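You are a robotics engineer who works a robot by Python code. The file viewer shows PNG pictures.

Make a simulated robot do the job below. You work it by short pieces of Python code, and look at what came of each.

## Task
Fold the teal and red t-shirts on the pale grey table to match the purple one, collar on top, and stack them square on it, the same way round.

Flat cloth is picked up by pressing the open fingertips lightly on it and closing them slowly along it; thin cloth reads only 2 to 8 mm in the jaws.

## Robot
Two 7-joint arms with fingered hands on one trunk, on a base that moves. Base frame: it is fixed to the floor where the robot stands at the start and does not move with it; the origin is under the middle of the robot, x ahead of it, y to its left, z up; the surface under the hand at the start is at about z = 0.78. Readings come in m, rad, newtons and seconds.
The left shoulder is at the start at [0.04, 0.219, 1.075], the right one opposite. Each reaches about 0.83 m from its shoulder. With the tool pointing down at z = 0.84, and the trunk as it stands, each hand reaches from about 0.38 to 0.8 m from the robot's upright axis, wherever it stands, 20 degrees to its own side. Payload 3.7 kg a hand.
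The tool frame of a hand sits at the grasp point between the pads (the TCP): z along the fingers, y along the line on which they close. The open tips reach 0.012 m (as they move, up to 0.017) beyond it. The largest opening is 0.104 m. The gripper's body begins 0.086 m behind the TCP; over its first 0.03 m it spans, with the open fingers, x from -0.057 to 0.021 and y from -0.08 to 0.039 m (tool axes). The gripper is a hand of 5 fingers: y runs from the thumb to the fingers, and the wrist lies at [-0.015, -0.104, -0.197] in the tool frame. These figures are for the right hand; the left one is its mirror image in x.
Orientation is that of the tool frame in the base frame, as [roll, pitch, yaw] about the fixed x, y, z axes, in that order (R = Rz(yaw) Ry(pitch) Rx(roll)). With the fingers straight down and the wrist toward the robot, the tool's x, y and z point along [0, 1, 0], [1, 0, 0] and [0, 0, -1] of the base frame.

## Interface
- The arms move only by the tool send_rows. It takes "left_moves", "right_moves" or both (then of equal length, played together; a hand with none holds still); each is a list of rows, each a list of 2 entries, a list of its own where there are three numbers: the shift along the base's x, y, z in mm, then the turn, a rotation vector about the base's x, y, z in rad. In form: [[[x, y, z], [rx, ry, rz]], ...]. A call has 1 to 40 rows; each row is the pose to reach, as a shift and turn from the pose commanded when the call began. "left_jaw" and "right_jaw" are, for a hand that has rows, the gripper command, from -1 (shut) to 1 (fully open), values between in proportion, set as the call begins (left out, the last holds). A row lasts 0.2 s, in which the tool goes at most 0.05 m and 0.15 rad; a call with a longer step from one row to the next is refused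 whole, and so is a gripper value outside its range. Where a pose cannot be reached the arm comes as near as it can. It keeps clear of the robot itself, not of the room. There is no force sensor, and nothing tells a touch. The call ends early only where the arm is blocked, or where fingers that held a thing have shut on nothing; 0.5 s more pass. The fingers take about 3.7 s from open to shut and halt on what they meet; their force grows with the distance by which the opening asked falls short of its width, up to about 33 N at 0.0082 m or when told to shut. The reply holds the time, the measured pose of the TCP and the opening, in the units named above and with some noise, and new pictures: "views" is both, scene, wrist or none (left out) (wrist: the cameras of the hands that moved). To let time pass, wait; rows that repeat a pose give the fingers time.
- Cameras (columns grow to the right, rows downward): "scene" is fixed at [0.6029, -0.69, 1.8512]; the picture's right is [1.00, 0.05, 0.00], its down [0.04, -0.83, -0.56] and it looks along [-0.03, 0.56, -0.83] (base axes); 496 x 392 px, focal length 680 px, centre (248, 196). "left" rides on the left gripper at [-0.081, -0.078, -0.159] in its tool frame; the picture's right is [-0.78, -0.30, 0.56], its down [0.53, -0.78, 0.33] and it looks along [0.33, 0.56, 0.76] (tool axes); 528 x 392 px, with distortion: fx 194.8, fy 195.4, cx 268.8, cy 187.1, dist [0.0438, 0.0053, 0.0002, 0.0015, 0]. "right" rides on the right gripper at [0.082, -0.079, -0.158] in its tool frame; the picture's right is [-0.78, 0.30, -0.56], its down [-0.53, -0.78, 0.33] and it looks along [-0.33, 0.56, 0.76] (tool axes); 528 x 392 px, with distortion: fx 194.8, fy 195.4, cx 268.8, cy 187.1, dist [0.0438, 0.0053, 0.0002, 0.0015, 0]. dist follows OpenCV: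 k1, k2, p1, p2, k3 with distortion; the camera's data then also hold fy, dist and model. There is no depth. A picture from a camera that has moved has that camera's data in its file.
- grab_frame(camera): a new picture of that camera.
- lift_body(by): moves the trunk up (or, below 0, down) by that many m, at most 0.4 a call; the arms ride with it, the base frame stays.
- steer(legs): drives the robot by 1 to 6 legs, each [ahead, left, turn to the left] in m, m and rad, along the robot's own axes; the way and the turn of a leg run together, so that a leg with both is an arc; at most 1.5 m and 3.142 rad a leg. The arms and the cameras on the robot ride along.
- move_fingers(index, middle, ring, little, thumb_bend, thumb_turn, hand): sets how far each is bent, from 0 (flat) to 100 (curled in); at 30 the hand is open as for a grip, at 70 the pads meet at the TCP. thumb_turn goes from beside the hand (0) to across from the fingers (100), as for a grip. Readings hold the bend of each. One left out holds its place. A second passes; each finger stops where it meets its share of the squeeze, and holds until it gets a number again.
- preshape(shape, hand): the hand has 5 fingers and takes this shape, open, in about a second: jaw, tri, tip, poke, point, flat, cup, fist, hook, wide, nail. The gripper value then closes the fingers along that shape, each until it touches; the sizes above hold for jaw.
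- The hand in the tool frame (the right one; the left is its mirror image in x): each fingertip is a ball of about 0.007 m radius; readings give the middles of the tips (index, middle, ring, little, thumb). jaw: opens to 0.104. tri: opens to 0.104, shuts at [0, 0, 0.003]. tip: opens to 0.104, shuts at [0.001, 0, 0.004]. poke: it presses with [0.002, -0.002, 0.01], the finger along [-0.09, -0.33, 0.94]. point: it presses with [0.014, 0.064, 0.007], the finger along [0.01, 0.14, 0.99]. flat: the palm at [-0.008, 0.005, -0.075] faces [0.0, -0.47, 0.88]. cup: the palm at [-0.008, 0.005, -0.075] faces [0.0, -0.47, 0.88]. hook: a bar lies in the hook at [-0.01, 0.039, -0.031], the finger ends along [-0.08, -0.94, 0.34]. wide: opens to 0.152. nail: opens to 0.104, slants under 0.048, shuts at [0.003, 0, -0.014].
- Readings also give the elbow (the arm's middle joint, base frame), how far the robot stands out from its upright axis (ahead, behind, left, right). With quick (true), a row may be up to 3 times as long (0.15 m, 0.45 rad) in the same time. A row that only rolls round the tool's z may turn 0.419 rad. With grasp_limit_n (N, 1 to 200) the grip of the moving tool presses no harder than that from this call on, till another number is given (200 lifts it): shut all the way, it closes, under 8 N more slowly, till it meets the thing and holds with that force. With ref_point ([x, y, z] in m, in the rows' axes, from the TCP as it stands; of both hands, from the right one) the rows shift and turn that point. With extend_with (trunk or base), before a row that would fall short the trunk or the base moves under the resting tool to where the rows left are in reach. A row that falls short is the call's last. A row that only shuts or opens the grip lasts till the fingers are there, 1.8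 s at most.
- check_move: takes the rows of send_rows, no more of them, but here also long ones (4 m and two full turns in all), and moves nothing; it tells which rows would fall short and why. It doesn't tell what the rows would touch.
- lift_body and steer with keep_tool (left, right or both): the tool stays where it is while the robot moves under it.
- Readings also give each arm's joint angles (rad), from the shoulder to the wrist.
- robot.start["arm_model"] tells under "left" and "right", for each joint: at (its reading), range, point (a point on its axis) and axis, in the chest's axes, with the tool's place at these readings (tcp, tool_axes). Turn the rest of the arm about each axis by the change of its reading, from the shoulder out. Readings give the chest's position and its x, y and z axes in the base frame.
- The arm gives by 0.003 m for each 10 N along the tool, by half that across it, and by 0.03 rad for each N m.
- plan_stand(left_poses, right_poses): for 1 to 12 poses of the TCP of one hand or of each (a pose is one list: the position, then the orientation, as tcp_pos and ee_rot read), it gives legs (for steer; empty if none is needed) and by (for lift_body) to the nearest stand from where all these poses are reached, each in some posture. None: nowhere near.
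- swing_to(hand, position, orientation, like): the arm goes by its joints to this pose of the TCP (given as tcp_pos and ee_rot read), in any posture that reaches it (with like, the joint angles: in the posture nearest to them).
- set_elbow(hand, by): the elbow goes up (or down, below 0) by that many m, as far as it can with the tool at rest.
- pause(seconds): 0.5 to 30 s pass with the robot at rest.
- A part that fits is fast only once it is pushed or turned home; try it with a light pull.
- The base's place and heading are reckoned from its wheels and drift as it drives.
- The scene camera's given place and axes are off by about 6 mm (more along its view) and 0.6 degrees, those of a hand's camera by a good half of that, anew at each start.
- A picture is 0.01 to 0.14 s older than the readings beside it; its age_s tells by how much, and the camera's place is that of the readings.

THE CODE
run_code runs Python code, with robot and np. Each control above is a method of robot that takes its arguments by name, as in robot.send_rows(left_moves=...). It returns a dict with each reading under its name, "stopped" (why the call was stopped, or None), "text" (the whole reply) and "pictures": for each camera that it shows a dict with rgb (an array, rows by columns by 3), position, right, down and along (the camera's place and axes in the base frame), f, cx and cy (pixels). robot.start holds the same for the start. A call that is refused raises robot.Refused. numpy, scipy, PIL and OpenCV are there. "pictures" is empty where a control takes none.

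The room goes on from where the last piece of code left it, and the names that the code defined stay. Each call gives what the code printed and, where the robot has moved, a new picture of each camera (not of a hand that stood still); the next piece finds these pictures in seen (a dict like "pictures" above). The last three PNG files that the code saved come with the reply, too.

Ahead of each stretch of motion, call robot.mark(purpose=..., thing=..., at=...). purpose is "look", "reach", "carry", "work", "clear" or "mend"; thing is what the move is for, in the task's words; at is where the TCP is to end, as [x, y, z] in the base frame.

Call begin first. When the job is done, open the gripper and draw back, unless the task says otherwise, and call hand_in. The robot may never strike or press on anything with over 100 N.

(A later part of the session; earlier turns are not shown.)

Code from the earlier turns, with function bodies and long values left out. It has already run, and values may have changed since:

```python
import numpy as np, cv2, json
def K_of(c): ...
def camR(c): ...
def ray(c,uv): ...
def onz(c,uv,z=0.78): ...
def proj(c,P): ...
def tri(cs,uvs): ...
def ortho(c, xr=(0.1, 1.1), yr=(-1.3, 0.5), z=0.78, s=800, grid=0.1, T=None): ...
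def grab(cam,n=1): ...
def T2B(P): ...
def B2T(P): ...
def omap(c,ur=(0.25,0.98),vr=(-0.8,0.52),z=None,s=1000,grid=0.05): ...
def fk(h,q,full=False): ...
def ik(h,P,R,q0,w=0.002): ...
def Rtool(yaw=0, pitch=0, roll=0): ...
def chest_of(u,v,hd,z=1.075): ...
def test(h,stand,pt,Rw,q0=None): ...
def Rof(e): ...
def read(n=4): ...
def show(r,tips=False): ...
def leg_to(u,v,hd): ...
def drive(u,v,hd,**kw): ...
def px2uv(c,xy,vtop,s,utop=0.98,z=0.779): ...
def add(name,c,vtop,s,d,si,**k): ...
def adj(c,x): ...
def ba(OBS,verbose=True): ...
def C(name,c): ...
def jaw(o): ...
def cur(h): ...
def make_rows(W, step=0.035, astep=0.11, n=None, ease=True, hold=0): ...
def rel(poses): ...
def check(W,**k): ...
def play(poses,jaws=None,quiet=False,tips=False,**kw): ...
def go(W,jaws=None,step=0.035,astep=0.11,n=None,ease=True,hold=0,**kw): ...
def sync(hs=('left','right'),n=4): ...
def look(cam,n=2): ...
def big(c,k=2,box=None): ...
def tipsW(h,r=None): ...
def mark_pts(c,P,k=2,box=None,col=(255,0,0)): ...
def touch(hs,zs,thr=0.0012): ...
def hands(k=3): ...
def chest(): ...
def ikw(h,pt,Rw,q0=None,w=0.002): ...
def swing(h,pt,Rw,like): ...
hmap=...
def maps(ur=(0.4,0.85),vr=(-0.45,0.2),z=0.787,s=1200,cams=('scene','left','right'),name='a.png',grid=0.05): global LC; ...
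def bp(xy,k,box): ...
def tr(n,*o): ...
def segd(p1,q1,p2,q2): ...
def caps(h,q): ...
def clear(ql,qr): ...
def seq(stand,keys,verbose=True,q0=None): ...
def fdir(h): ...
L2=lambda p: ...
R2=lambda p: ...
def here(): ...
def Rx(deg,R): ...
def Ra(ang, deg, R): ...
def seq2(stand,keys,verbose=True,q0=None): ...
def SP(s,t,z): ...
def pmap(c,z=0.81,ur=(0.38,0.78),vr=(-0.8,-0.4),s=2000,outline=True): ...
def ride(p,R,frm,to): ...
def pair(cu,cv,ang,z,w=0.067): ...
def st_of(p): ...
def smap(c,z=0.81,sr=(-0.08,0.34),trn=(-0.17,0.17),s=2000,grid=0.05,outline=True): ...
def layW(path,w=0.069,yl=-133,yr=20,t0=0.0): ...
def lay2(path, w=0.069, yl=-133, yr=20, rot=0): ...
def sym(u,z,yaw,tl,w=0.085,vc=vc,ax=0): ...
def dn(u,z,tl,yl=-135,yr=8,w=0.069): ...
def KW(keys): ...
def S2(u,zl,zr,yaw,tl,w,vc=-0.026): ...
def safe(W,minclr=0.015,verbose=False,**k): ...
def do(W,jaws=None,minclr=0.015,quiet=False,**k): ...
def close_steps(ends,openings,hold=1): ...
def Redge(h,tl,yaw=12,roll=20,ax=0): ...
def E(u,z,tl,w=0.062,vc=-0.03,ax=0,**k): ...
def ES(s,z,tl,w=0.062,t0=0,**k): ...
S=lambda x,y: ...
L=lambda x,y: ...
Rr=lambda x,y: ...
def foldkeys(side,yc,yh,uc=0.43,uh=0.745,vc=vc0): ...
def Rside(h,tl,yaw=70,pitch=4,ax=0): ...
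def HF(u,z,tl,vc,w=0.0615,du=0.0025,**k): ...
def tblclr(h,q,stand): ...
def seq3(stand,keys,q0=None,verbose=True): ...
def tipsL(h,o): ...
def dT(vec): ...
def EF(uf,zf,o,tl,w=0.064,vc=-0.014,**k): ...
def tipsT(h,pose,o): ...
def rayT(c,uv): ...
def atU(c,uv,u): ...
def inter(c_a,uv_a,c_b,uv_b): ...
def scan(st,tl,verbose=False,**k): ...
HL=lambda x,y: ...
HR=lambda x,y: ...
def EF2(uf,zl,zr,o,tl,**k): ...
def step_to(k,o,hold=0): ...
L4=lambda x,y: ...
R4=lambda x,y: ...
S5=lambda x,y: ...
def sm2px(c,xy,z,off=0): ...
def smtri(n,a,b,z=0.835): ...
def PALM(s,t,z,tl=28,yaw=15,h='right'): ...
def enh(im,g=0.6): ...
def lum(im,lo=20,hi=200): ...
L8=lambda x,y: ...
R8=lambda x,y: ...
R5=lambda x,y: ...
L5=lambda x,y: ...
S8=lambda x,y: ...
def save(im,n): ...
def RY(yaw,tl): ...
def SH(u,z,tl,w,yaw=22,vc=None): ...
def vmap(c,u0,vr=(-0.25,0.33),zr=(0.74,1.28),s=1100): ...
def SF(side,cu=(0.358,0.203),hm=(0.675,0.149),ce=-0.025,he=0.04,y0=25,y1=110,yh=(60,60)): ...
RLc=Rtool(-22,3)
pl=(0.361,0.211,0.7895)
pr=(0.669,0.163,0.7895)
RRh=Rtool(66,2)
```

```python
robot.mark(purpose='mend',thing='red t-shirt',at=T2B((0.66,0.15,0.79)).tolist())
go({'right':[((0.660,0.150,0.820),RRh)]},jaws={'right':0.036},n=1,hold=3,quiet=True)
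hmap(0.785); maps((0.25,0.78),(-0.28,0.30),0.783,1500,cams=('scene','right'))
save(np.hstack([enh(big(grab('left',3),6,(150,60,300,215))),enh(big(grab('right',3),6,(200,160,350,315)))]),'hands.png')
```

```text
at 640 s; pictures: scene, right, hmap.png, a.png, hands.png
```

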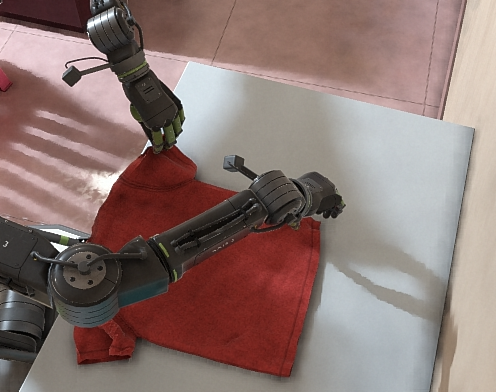

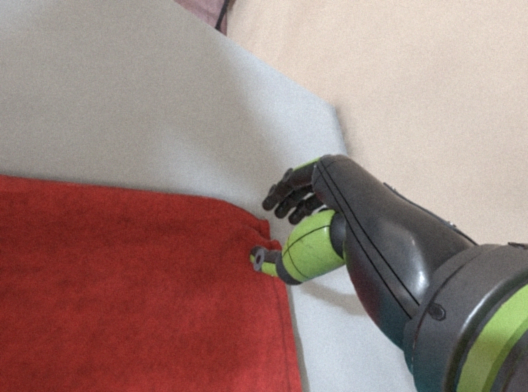

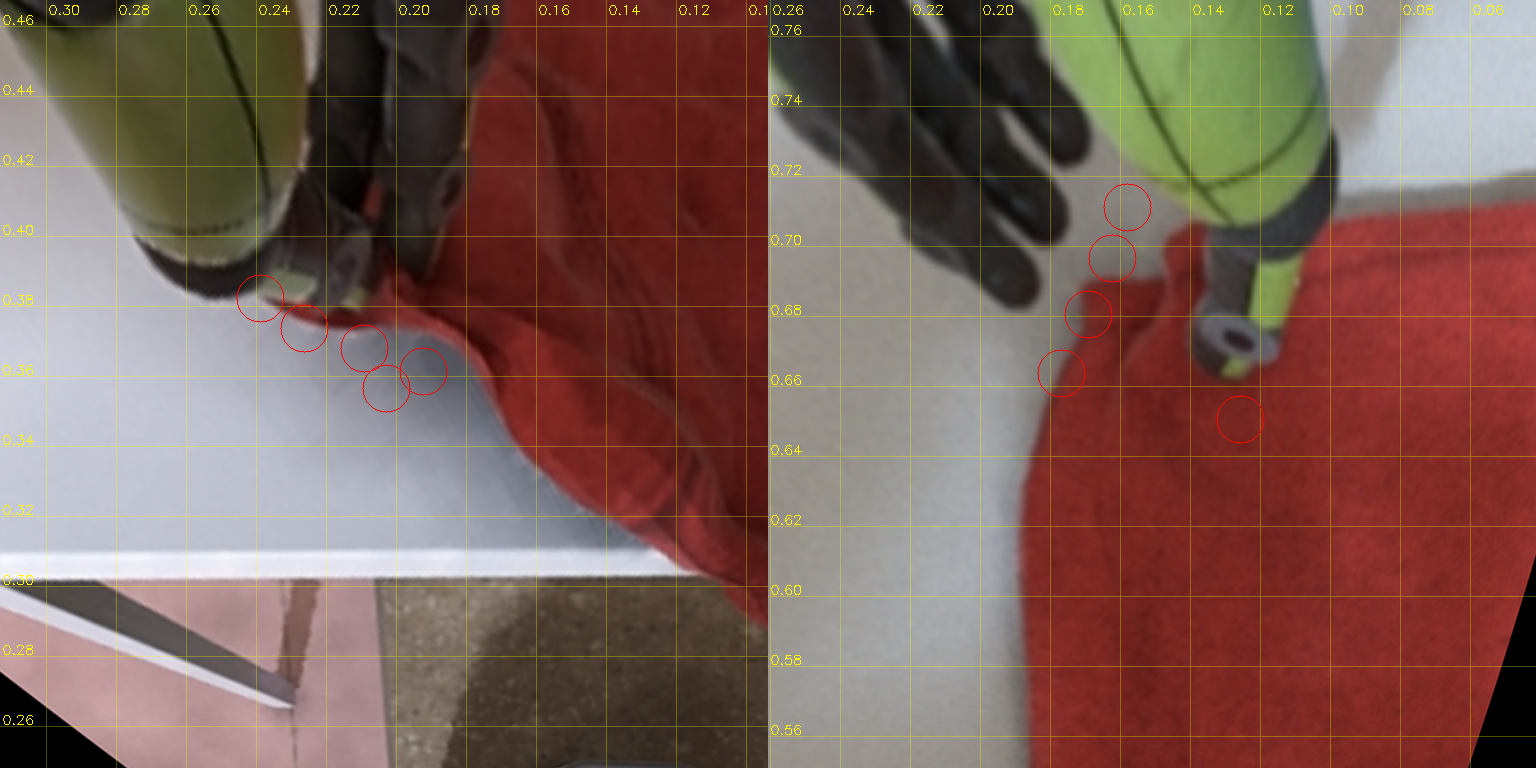

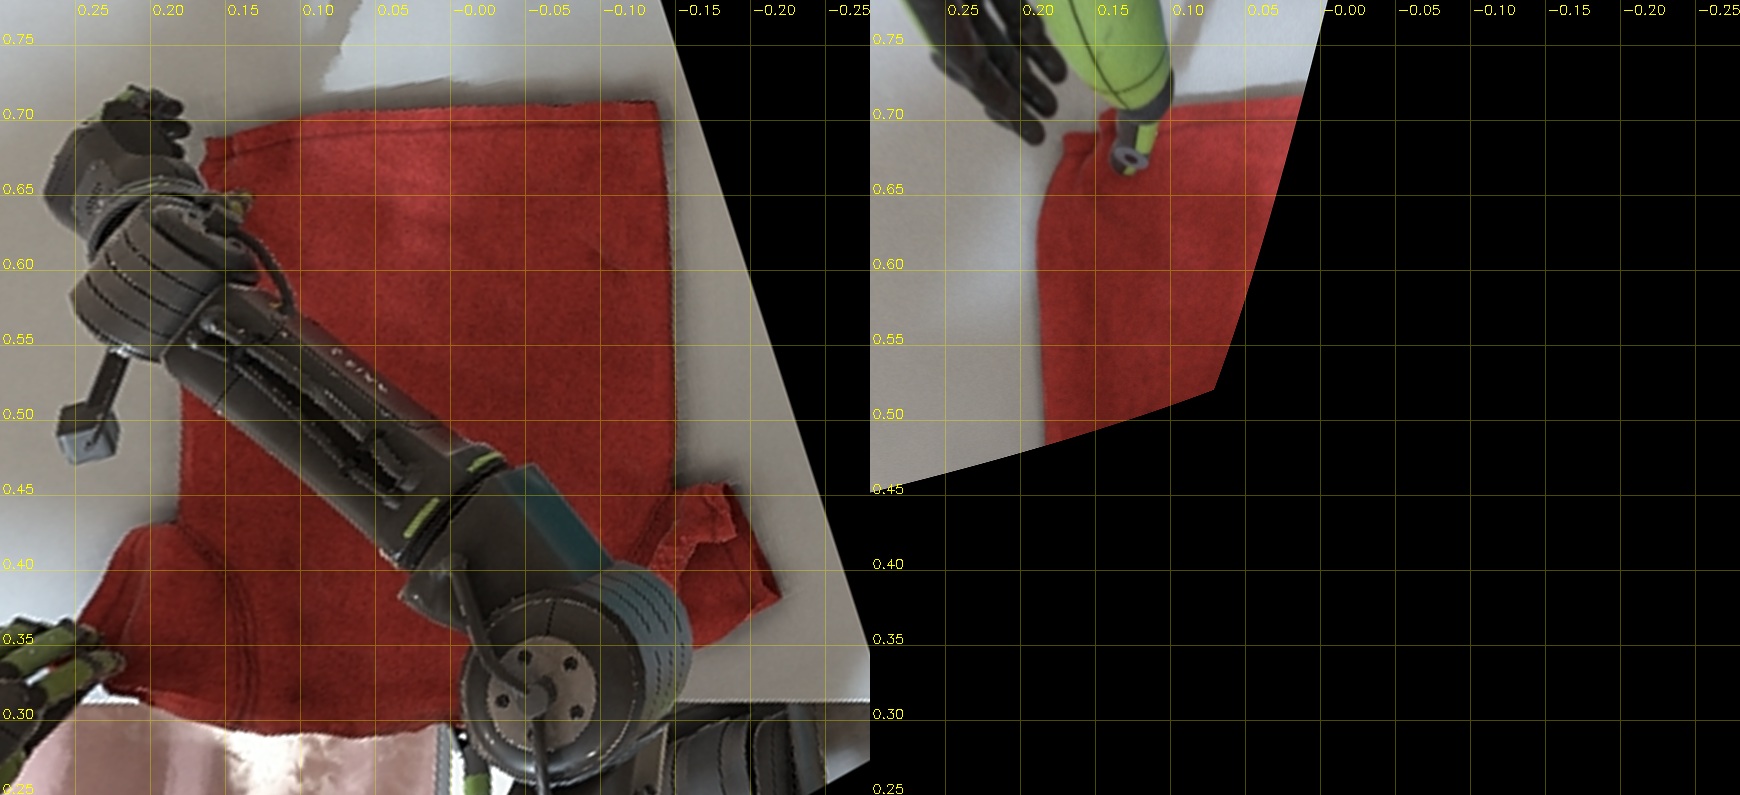

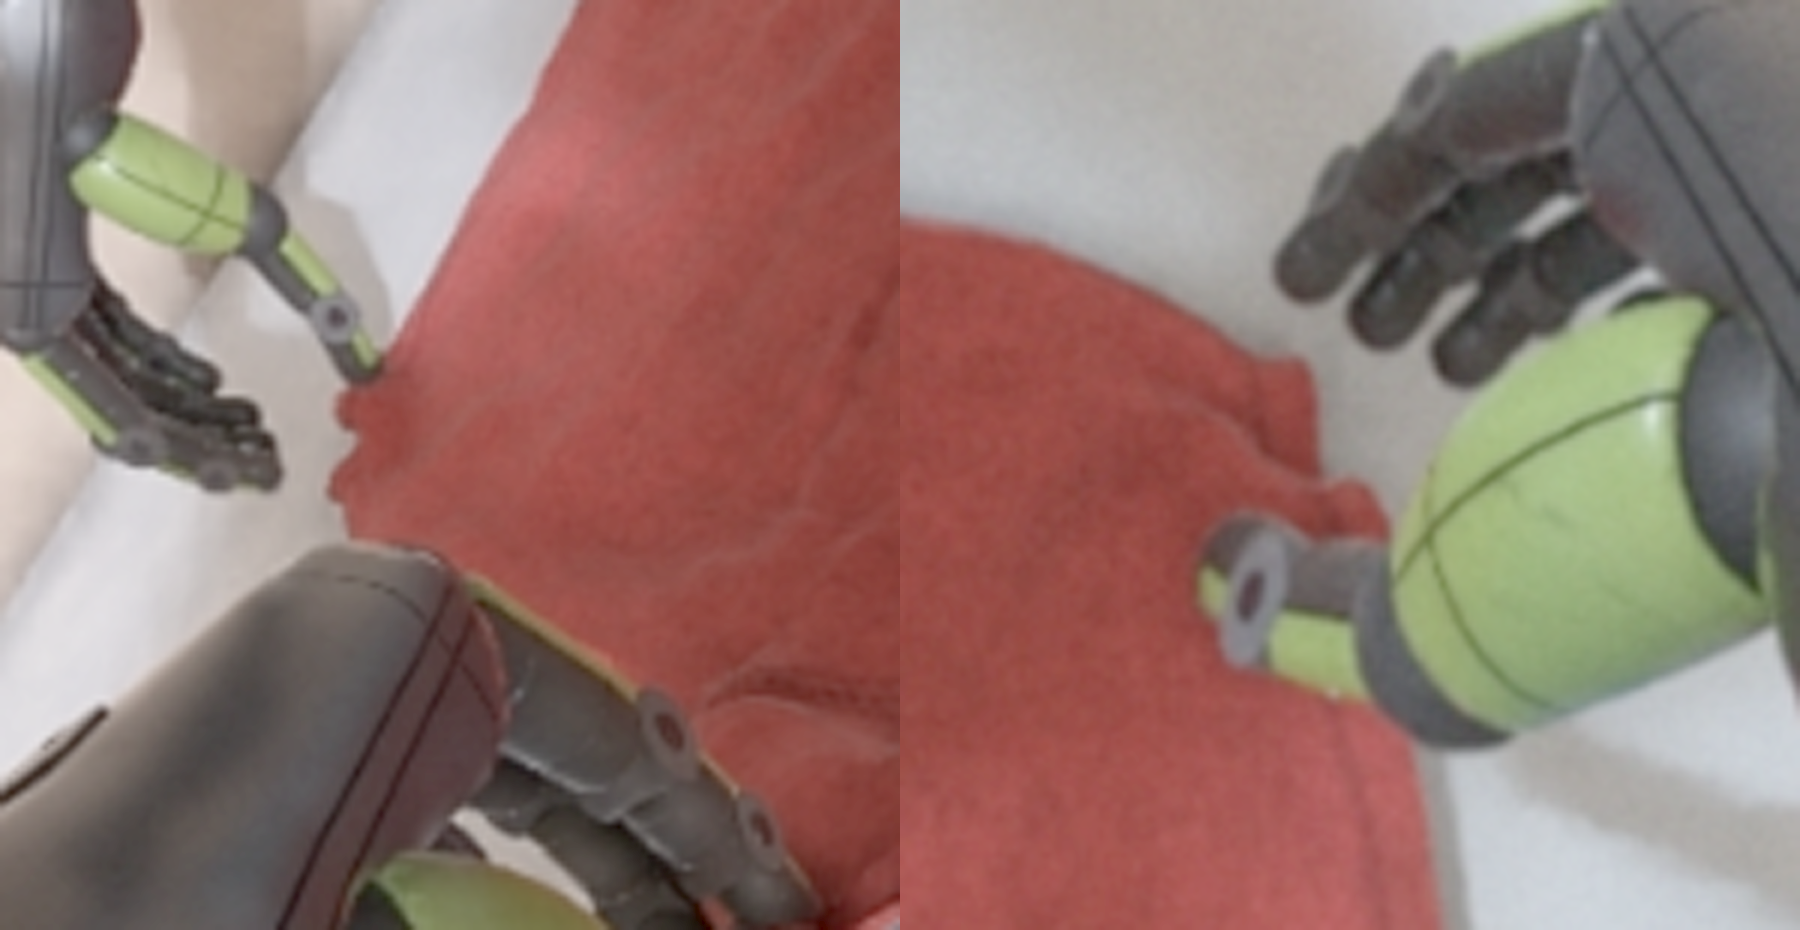

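```python
RRh=Rtool(66,-1)
do({'right':[((0.6555,0.166,0.805),RRh),((0.6555,0.166,0.7885),RRh)]},jaws={'right':0.042},step=0.012,hold=1)
print(B2T(tipsW('right')).round(3))
close_steps({'right':((0.650,0.153,0.788),Rtool(66,0))},[0.033,0.024,0.015],hold=0)
print(B2T(tipsW('right')).round(3))
save(np.hstack([enh(big(grab('left',3),6,(150,60,300,215))),enh(big(grab('right',3),6,(200,160,350,315)))]),'hands.png')
```

```text
6 rows clr 126 fing-cam (now 147) ikerr 0 | every row is in reach 
t 641.4 stopped None
  left T [0.3573 0.203  0.8404] err mm [0.3 0.  0.4] rot err [-0.002 -0.001  0.004] open 0.0017 q [ 1.3   0.78 -1.44  2.26  0.99 -1.08  0.66]
  right T [0.6554 0.1666 0.7903] err mm [-0.1  0.6  1.8] rot err [ 0.001 -0.003  0.002] open 0.0419 q [ 1.43  0.38 -1.59  0.96  1.67 -0.82 -0.29]
  base T [0.012 0.027] 20.5 chest z 1.076
[[0.661 0.194 0.786]
 [0.677 0.188 0.787]
 [0.693 0.181 0.79 ]
 [0.707 0.177 0.802]
 [0.644 0.14  0.787]]
0 642.2 {'right': (0.034, np.float64(1.2))} None
1 643.1 {'right': (0.0185, np.float64(0.4))} None
2 643.9 {'right': (0.0116, np.float64(1.0))} None
[[0.649 0.165 0.786]
 [0.665 0.16  0.786]
 [0.679 0.151 0.789]
 [0.694 0.147 0.801]
 [0.647 0.149 0.788]]
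at 645 s; pictures: scene, right, hands.png
```

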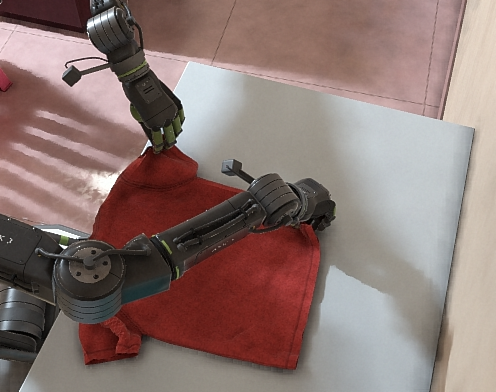

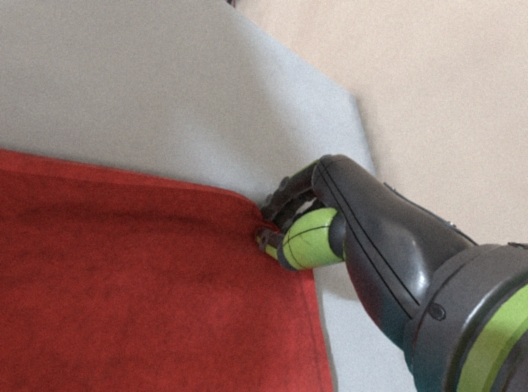

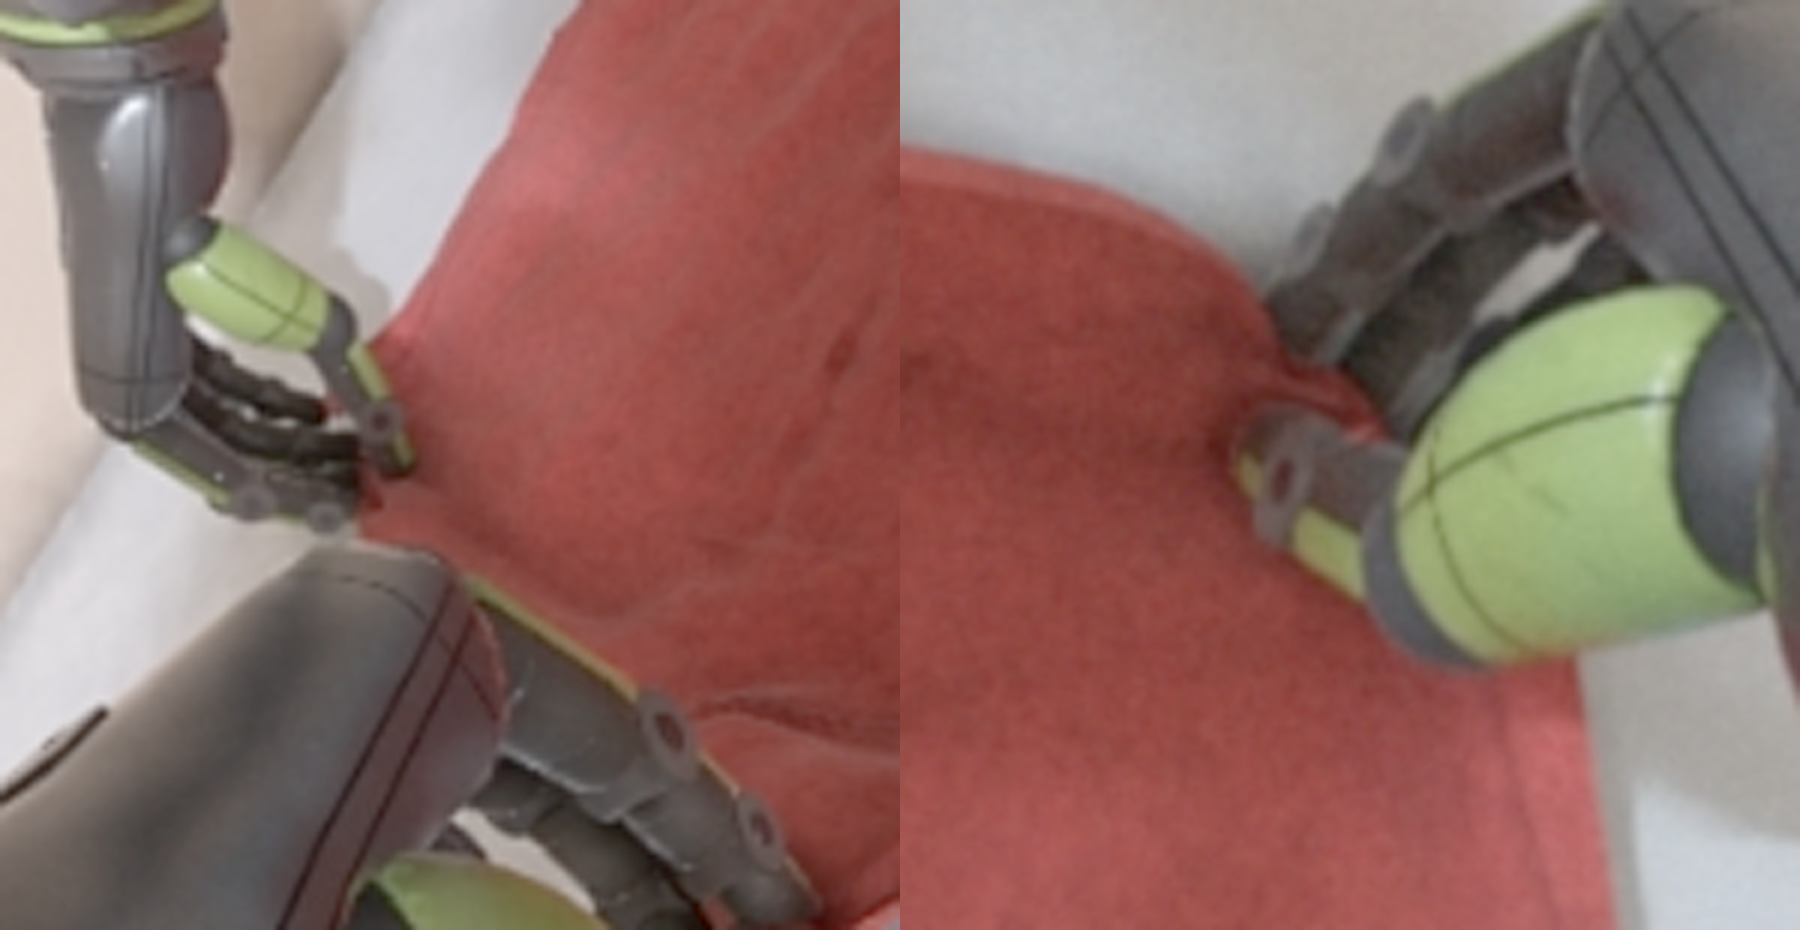

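```python
RRh=Rtool(66,0)
close_steps({'right':((0.649,0.151,0.788),RRh)},[0.0])
print(B2T(tipsW('right')).round(3))
robot.mark(purpose='work',thing='red t-shirt',at=T2B((0.358,-0.016,0.81)).tolist())
do({'right':[((0.651,0.148,0.813),RRh)]},step=0.012)
print(B2T(tipsW('right')).round(3))
maps((0.25,0.78),(-0.28,0.30),0.783,1500,cams=('scene','left','right'))
save(np.hstack([enh(big(grab('left',3),6,(150,60,300,215))),enh(big(grab('right',3),6,(200,160,350,315)))]),'hands.png')
```

```text
0 646.0 {'right': (0.004, np.float64(1.4))} None
[[0.647 0.162 0.785]
 [0.662 0.153 0.786]
 [0.676 0.143 0.789]
 [0.691 0.139 0.802]
 [0.647 0.149 0.79 ]]
3 rows clr 130 fing-cam (now 128) ikerr 0 | every row is in reach 
t 647.3 stopped None
  left T [0.3575 0.2031 0.8403] err mm [0.5 0.1 0.3] rot err [-0.002 -0.001  0.004] open 0.0017 q [ 1.3   0.78 -1.44  2.26  0.99 -1.08  0.66]
  right T [0.6508 0.1486 0.8135] err mm [-0.2  0.6  0.5] rot err [ 0.003 -0.001  0.003] open 0.002 q [ 1.45  0.48 -1.57  1.09  1.65 -0.83 -0.24]
  base T [0.012 0.027] 20.5 chest z 1.076
[[0.649 0.161 0.81 ]
 [0.664 0.15  0.811]
 [0.677 0.14  0.812]
 [0.692 0.136 0.825]
 [0.649 0.147 0.814]]
at 648 s; pictures: scene, right, a.png, hands.png
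```

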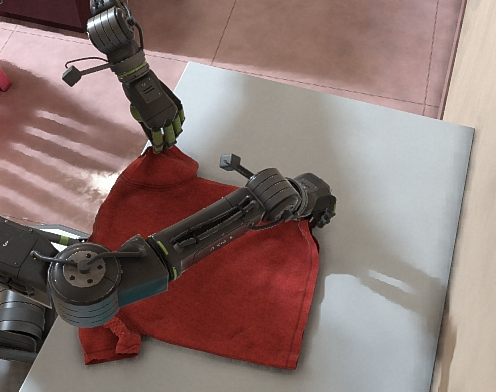

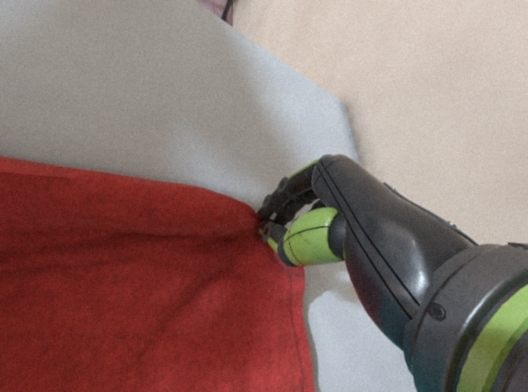

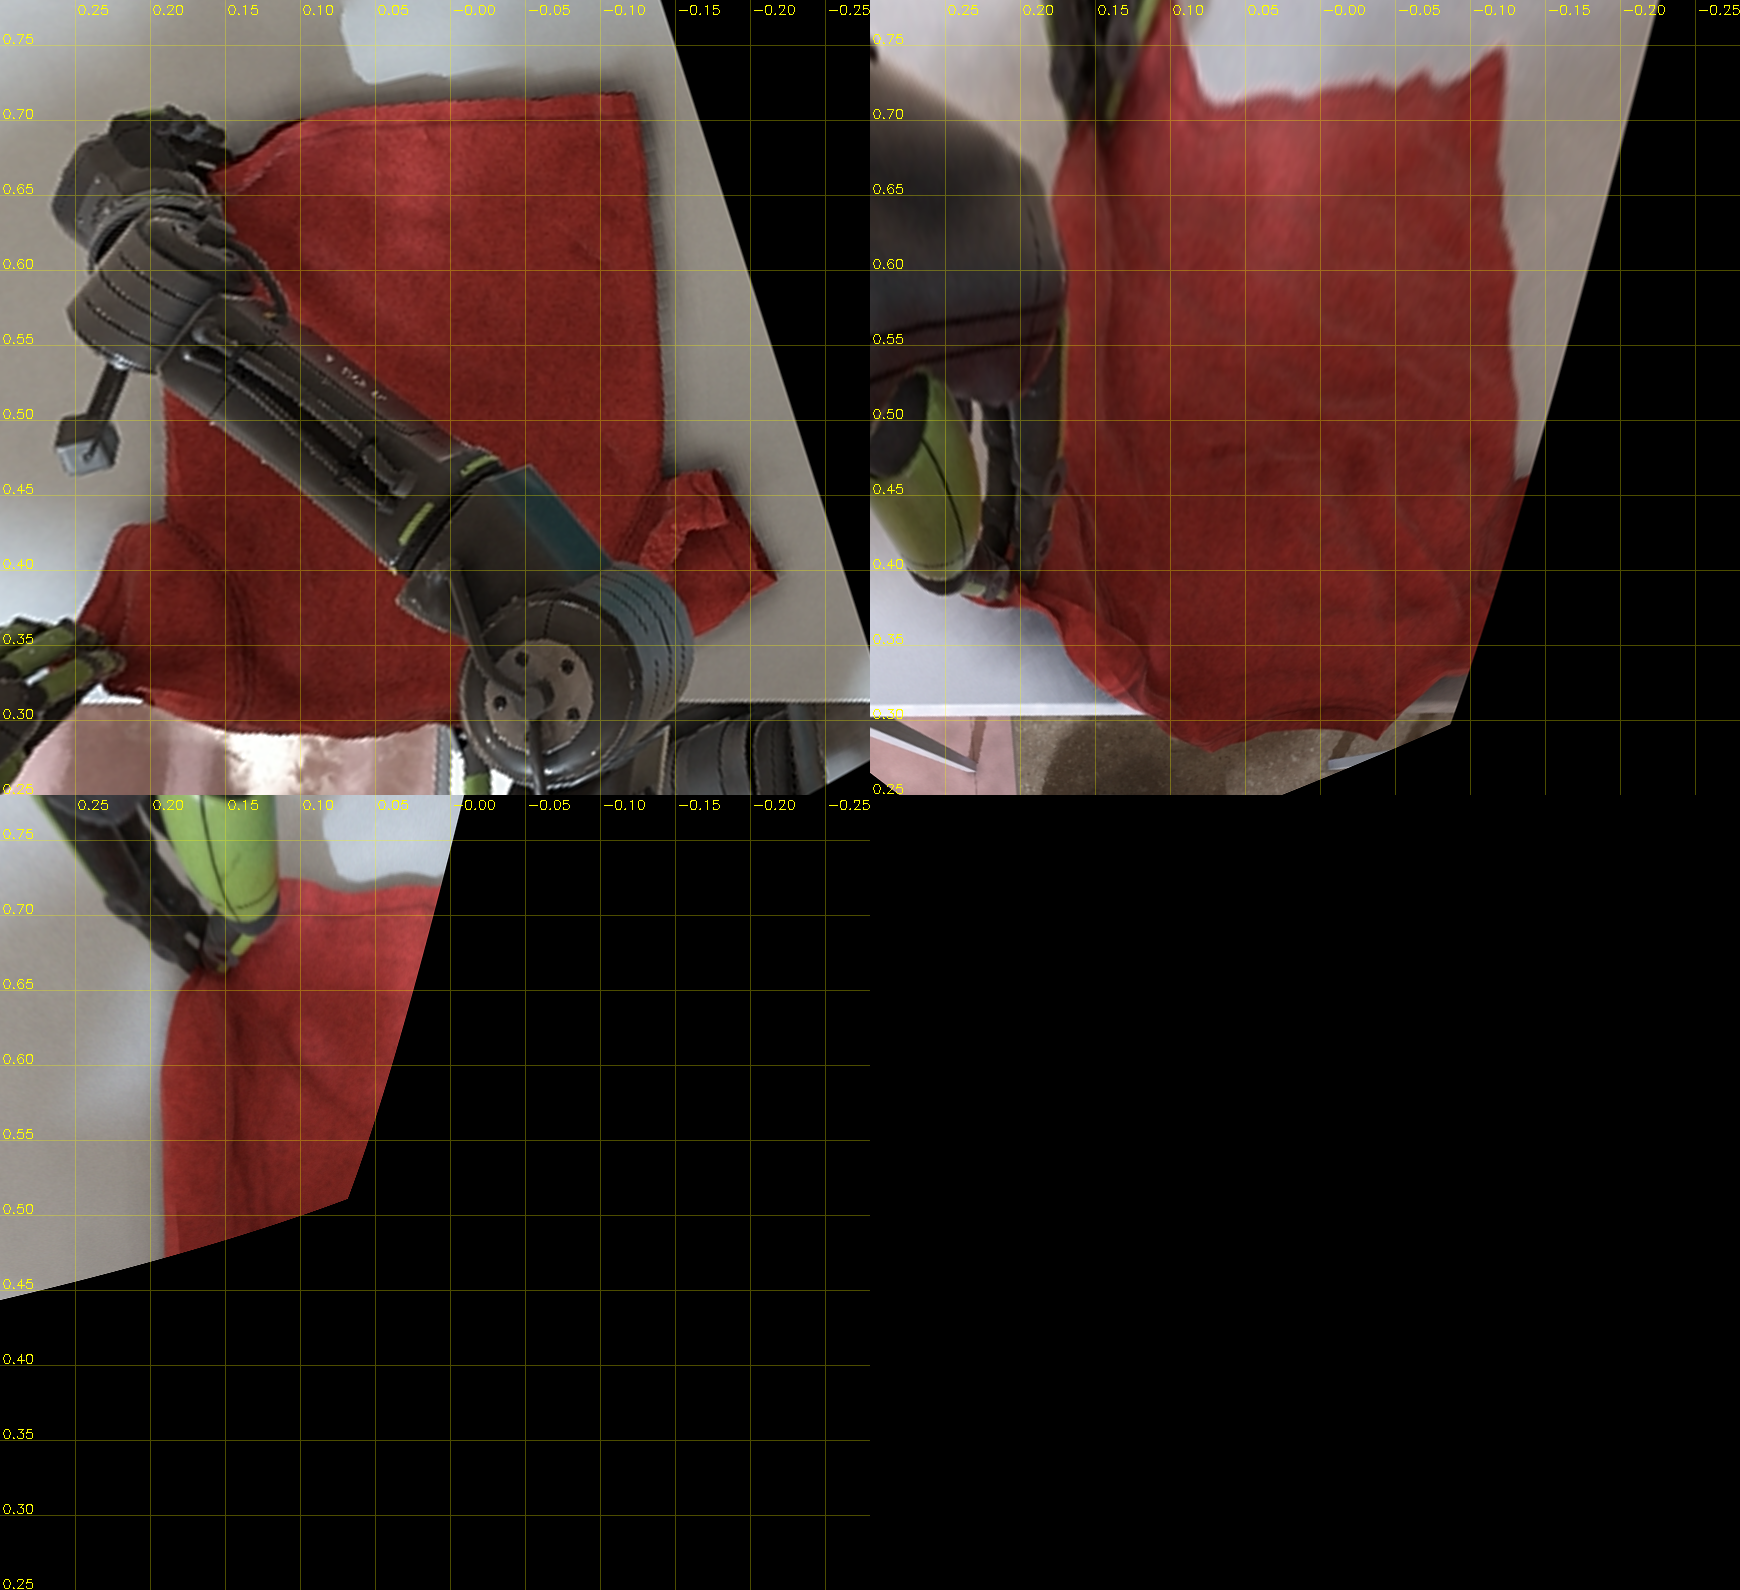

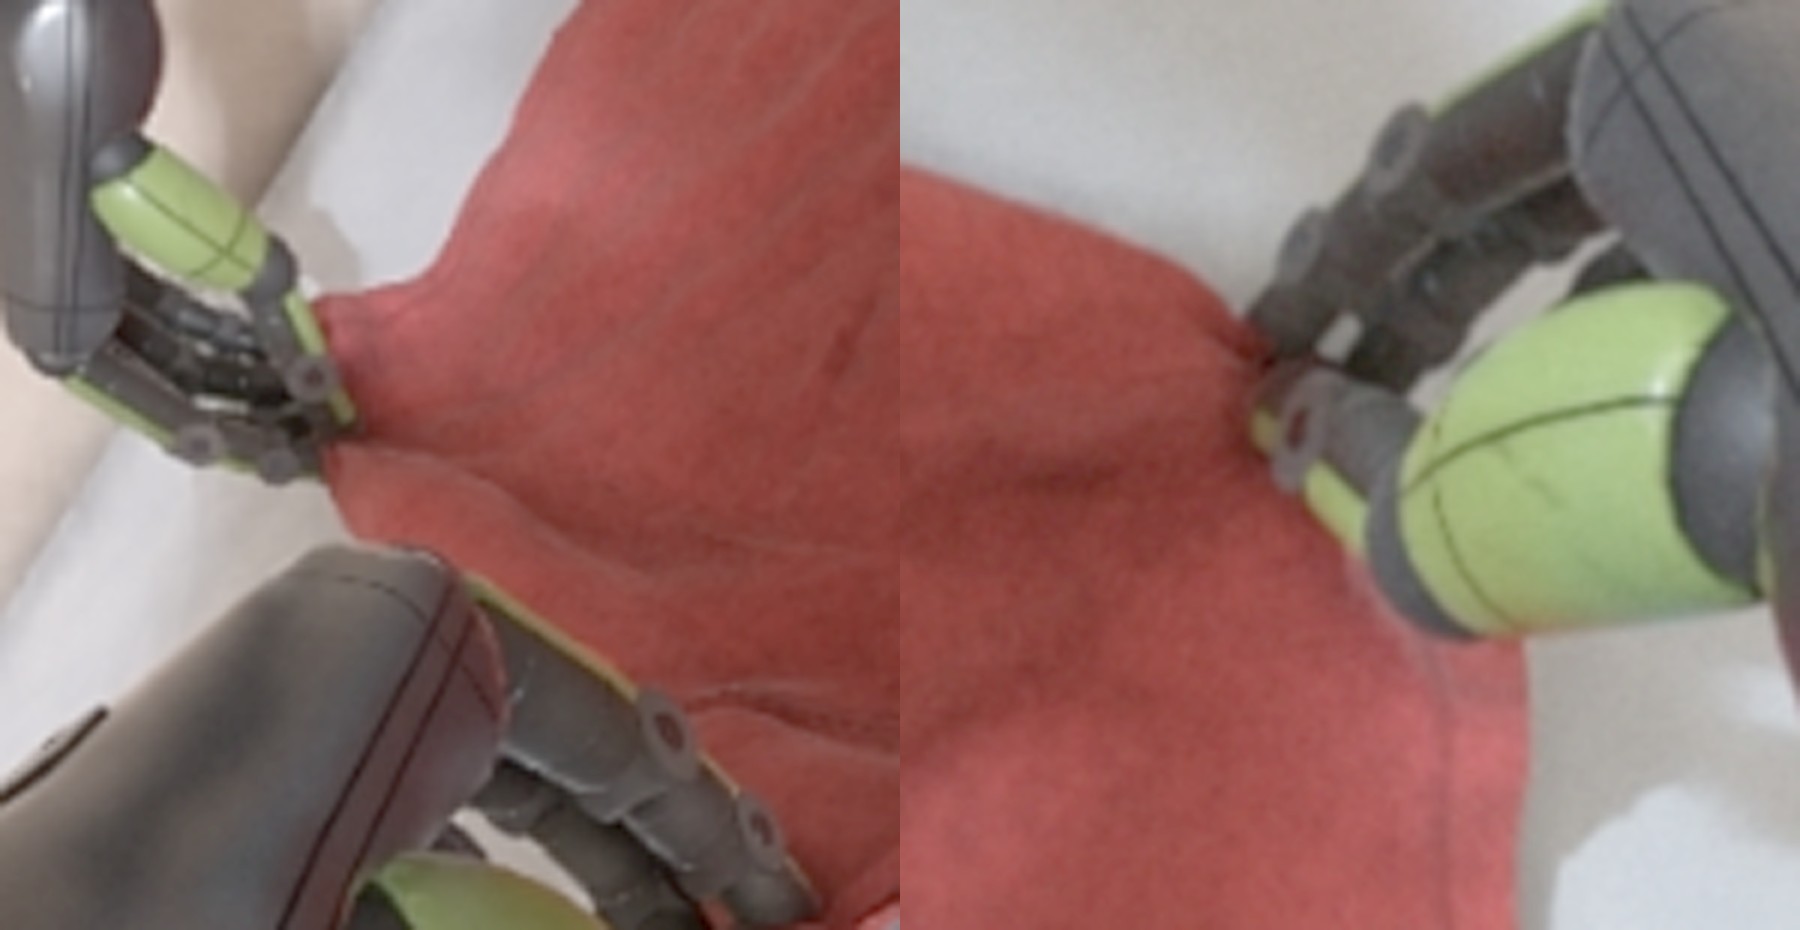

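```python
keys=[[((0.360,0.165,0.88),Rtool(-45,2)),((0.654,0.143,0.830),Rtool(67,2))],
      [((0.365,0.105,0.897),Rtool(-68,2)),((0.657,0.122,0.838),Rtool(70,6))],
      [((0.370,0.040,0.868),Rtool(-92,2)),((0.659,0.097,0.828),Rtool(73,10))],
      [((0.374,0.005,0.825),Rtool(-108,2)),((0.660,0.085,0.812),Rtool(75,14))]]
print(seq3(here(),keys)[0])
do(KW(keys),step=0.02,astep=0.09)
maps((0.25,0.78),(-0.28,0.30),0.785,1500,cams=('scene','left','right'))
```

```text
[0.36  0.165 0.88 ] e [0, 0] clr 113 fing-cam tbl (0.097, 'rpalm') ql [ 1.4  0.7 -1.4  2.2  1.3 -1.1  0.4] qr [ 1.5  0.5 -1.5  1.1  1.7 -0.8 -0.3]
[0.365 0.105 0.897] e [0, 0] clr 98 fing-cam tbl (0.104, 'rpalm') ql [ 1.4  0.5 -1.3  2.   1.5 -1.1 -0.1] qr [ 1.4  0.6 -1.5  1.2  1.7 -0.8 -0.4]
[0.37  0.04  0.868] e [0, 0] clr 89 palm-cam tbl (0.093, 'rpalm') ql [ 1.3  0.2 -1.3  1.7  1.7 -1.2 -0.5] qr [ 1.3  0.7 -1.4  1.2  1.8 -0.8 -0.6]
[0.374 0.005 0.825] e [0, 0] clr 79 palm-cam tbl (0.075, 'rpalm') ql [ 1.3  0.  -1.4  1.5  1.8 -1.3 -0.9] qr [ 1.3  0.7 -1.3  1.2  1.9 -0.8 -0.8]
(0, 0.079, 0.075)
19 rows clr 79 palm-cam (now 138) ikerr 0 | every row is in reach 
t 653.1 stopped None
  left T [0.3745 0.0045 0.8252] err mm [ 0.5 -0.5  0.2] rot err [ 0.003 -0.003  0.002] open 0.0013 q [ 1.3   0.06 -1.42  1.51  1.79 -1.23 -0.89]
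  right T [0.6594 0.0853 0.8122] err mm [-0.6  0.3  0.2] rot err [ 0.004  0.001 -0.005] open 0.0017 q [ 1.27  0.71 -1.36  1.2   1.92 -0.75 -0.75]
  base T [0.012 0.027] 20.5 chest z 1.0753
at 653 s; pictures: scene, right, left, a.png
```

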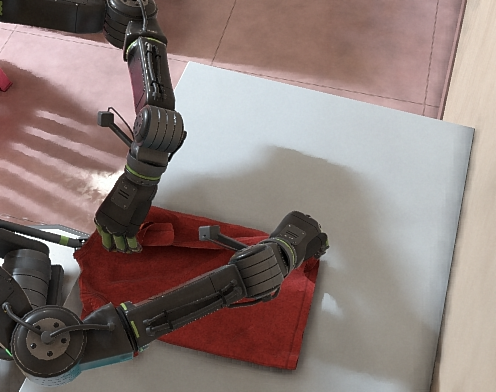

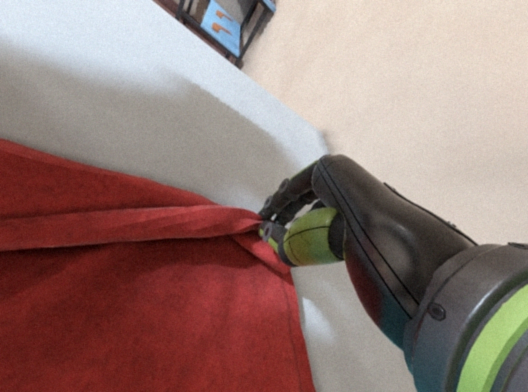

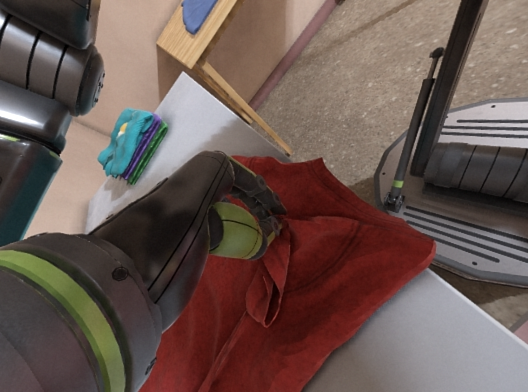

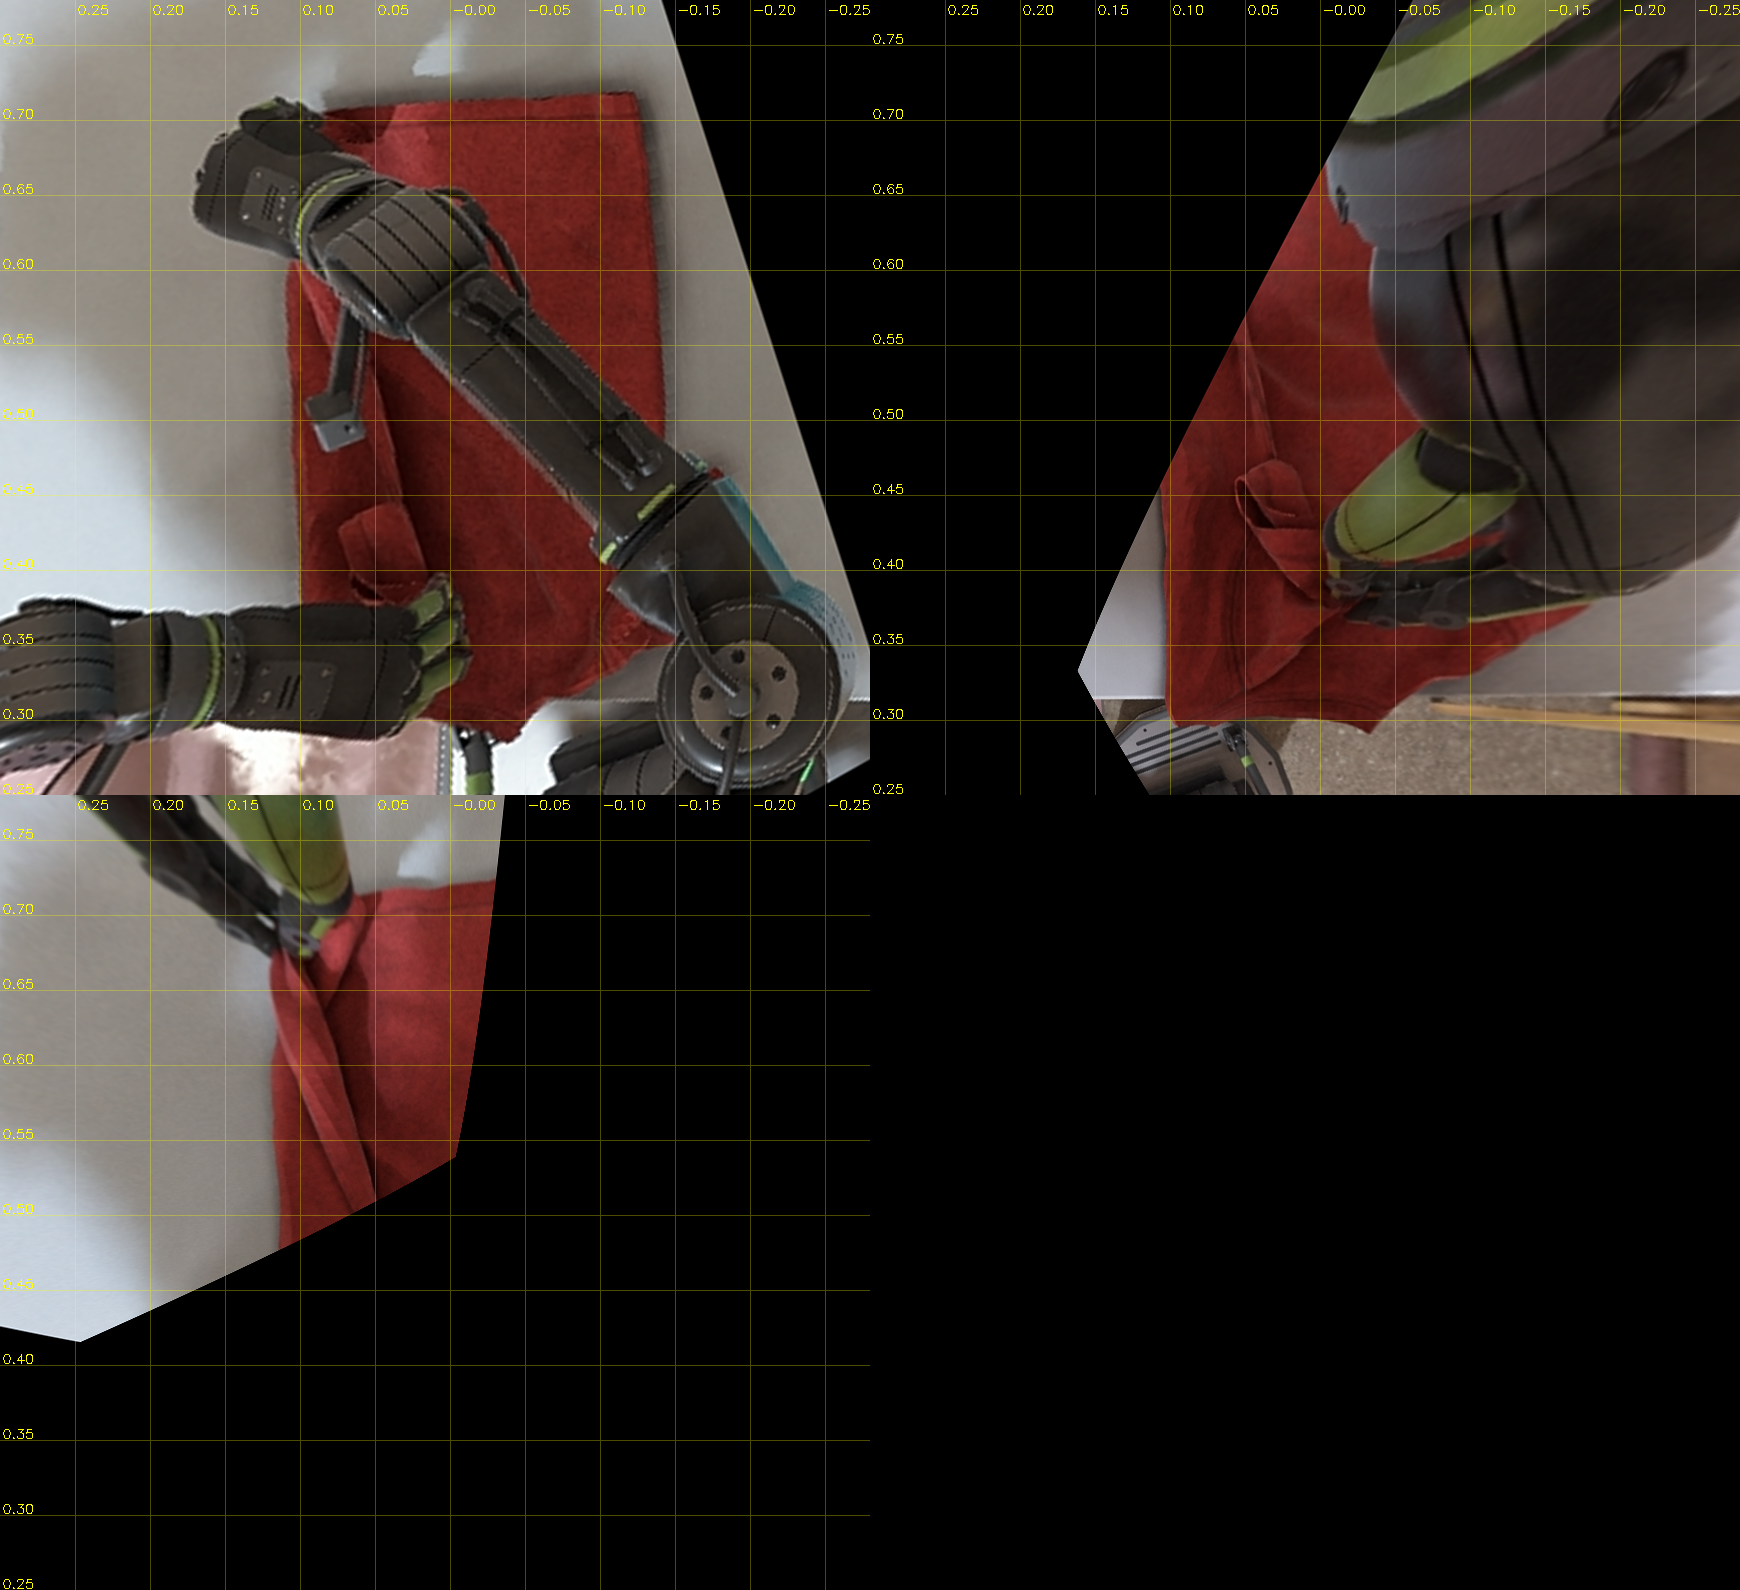

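```python
save(np.hstack([enh(big(grab('left',3),4,(170,140,450,392))),enh(big(grab('scene',3),4,(70,140,340,392)))]),'hands.png')
save(enh(big(grab('right',3),4,(0,120,340,340))),'b.png')
```

```text
at 653 s; pictures: hands.png, b.png
```

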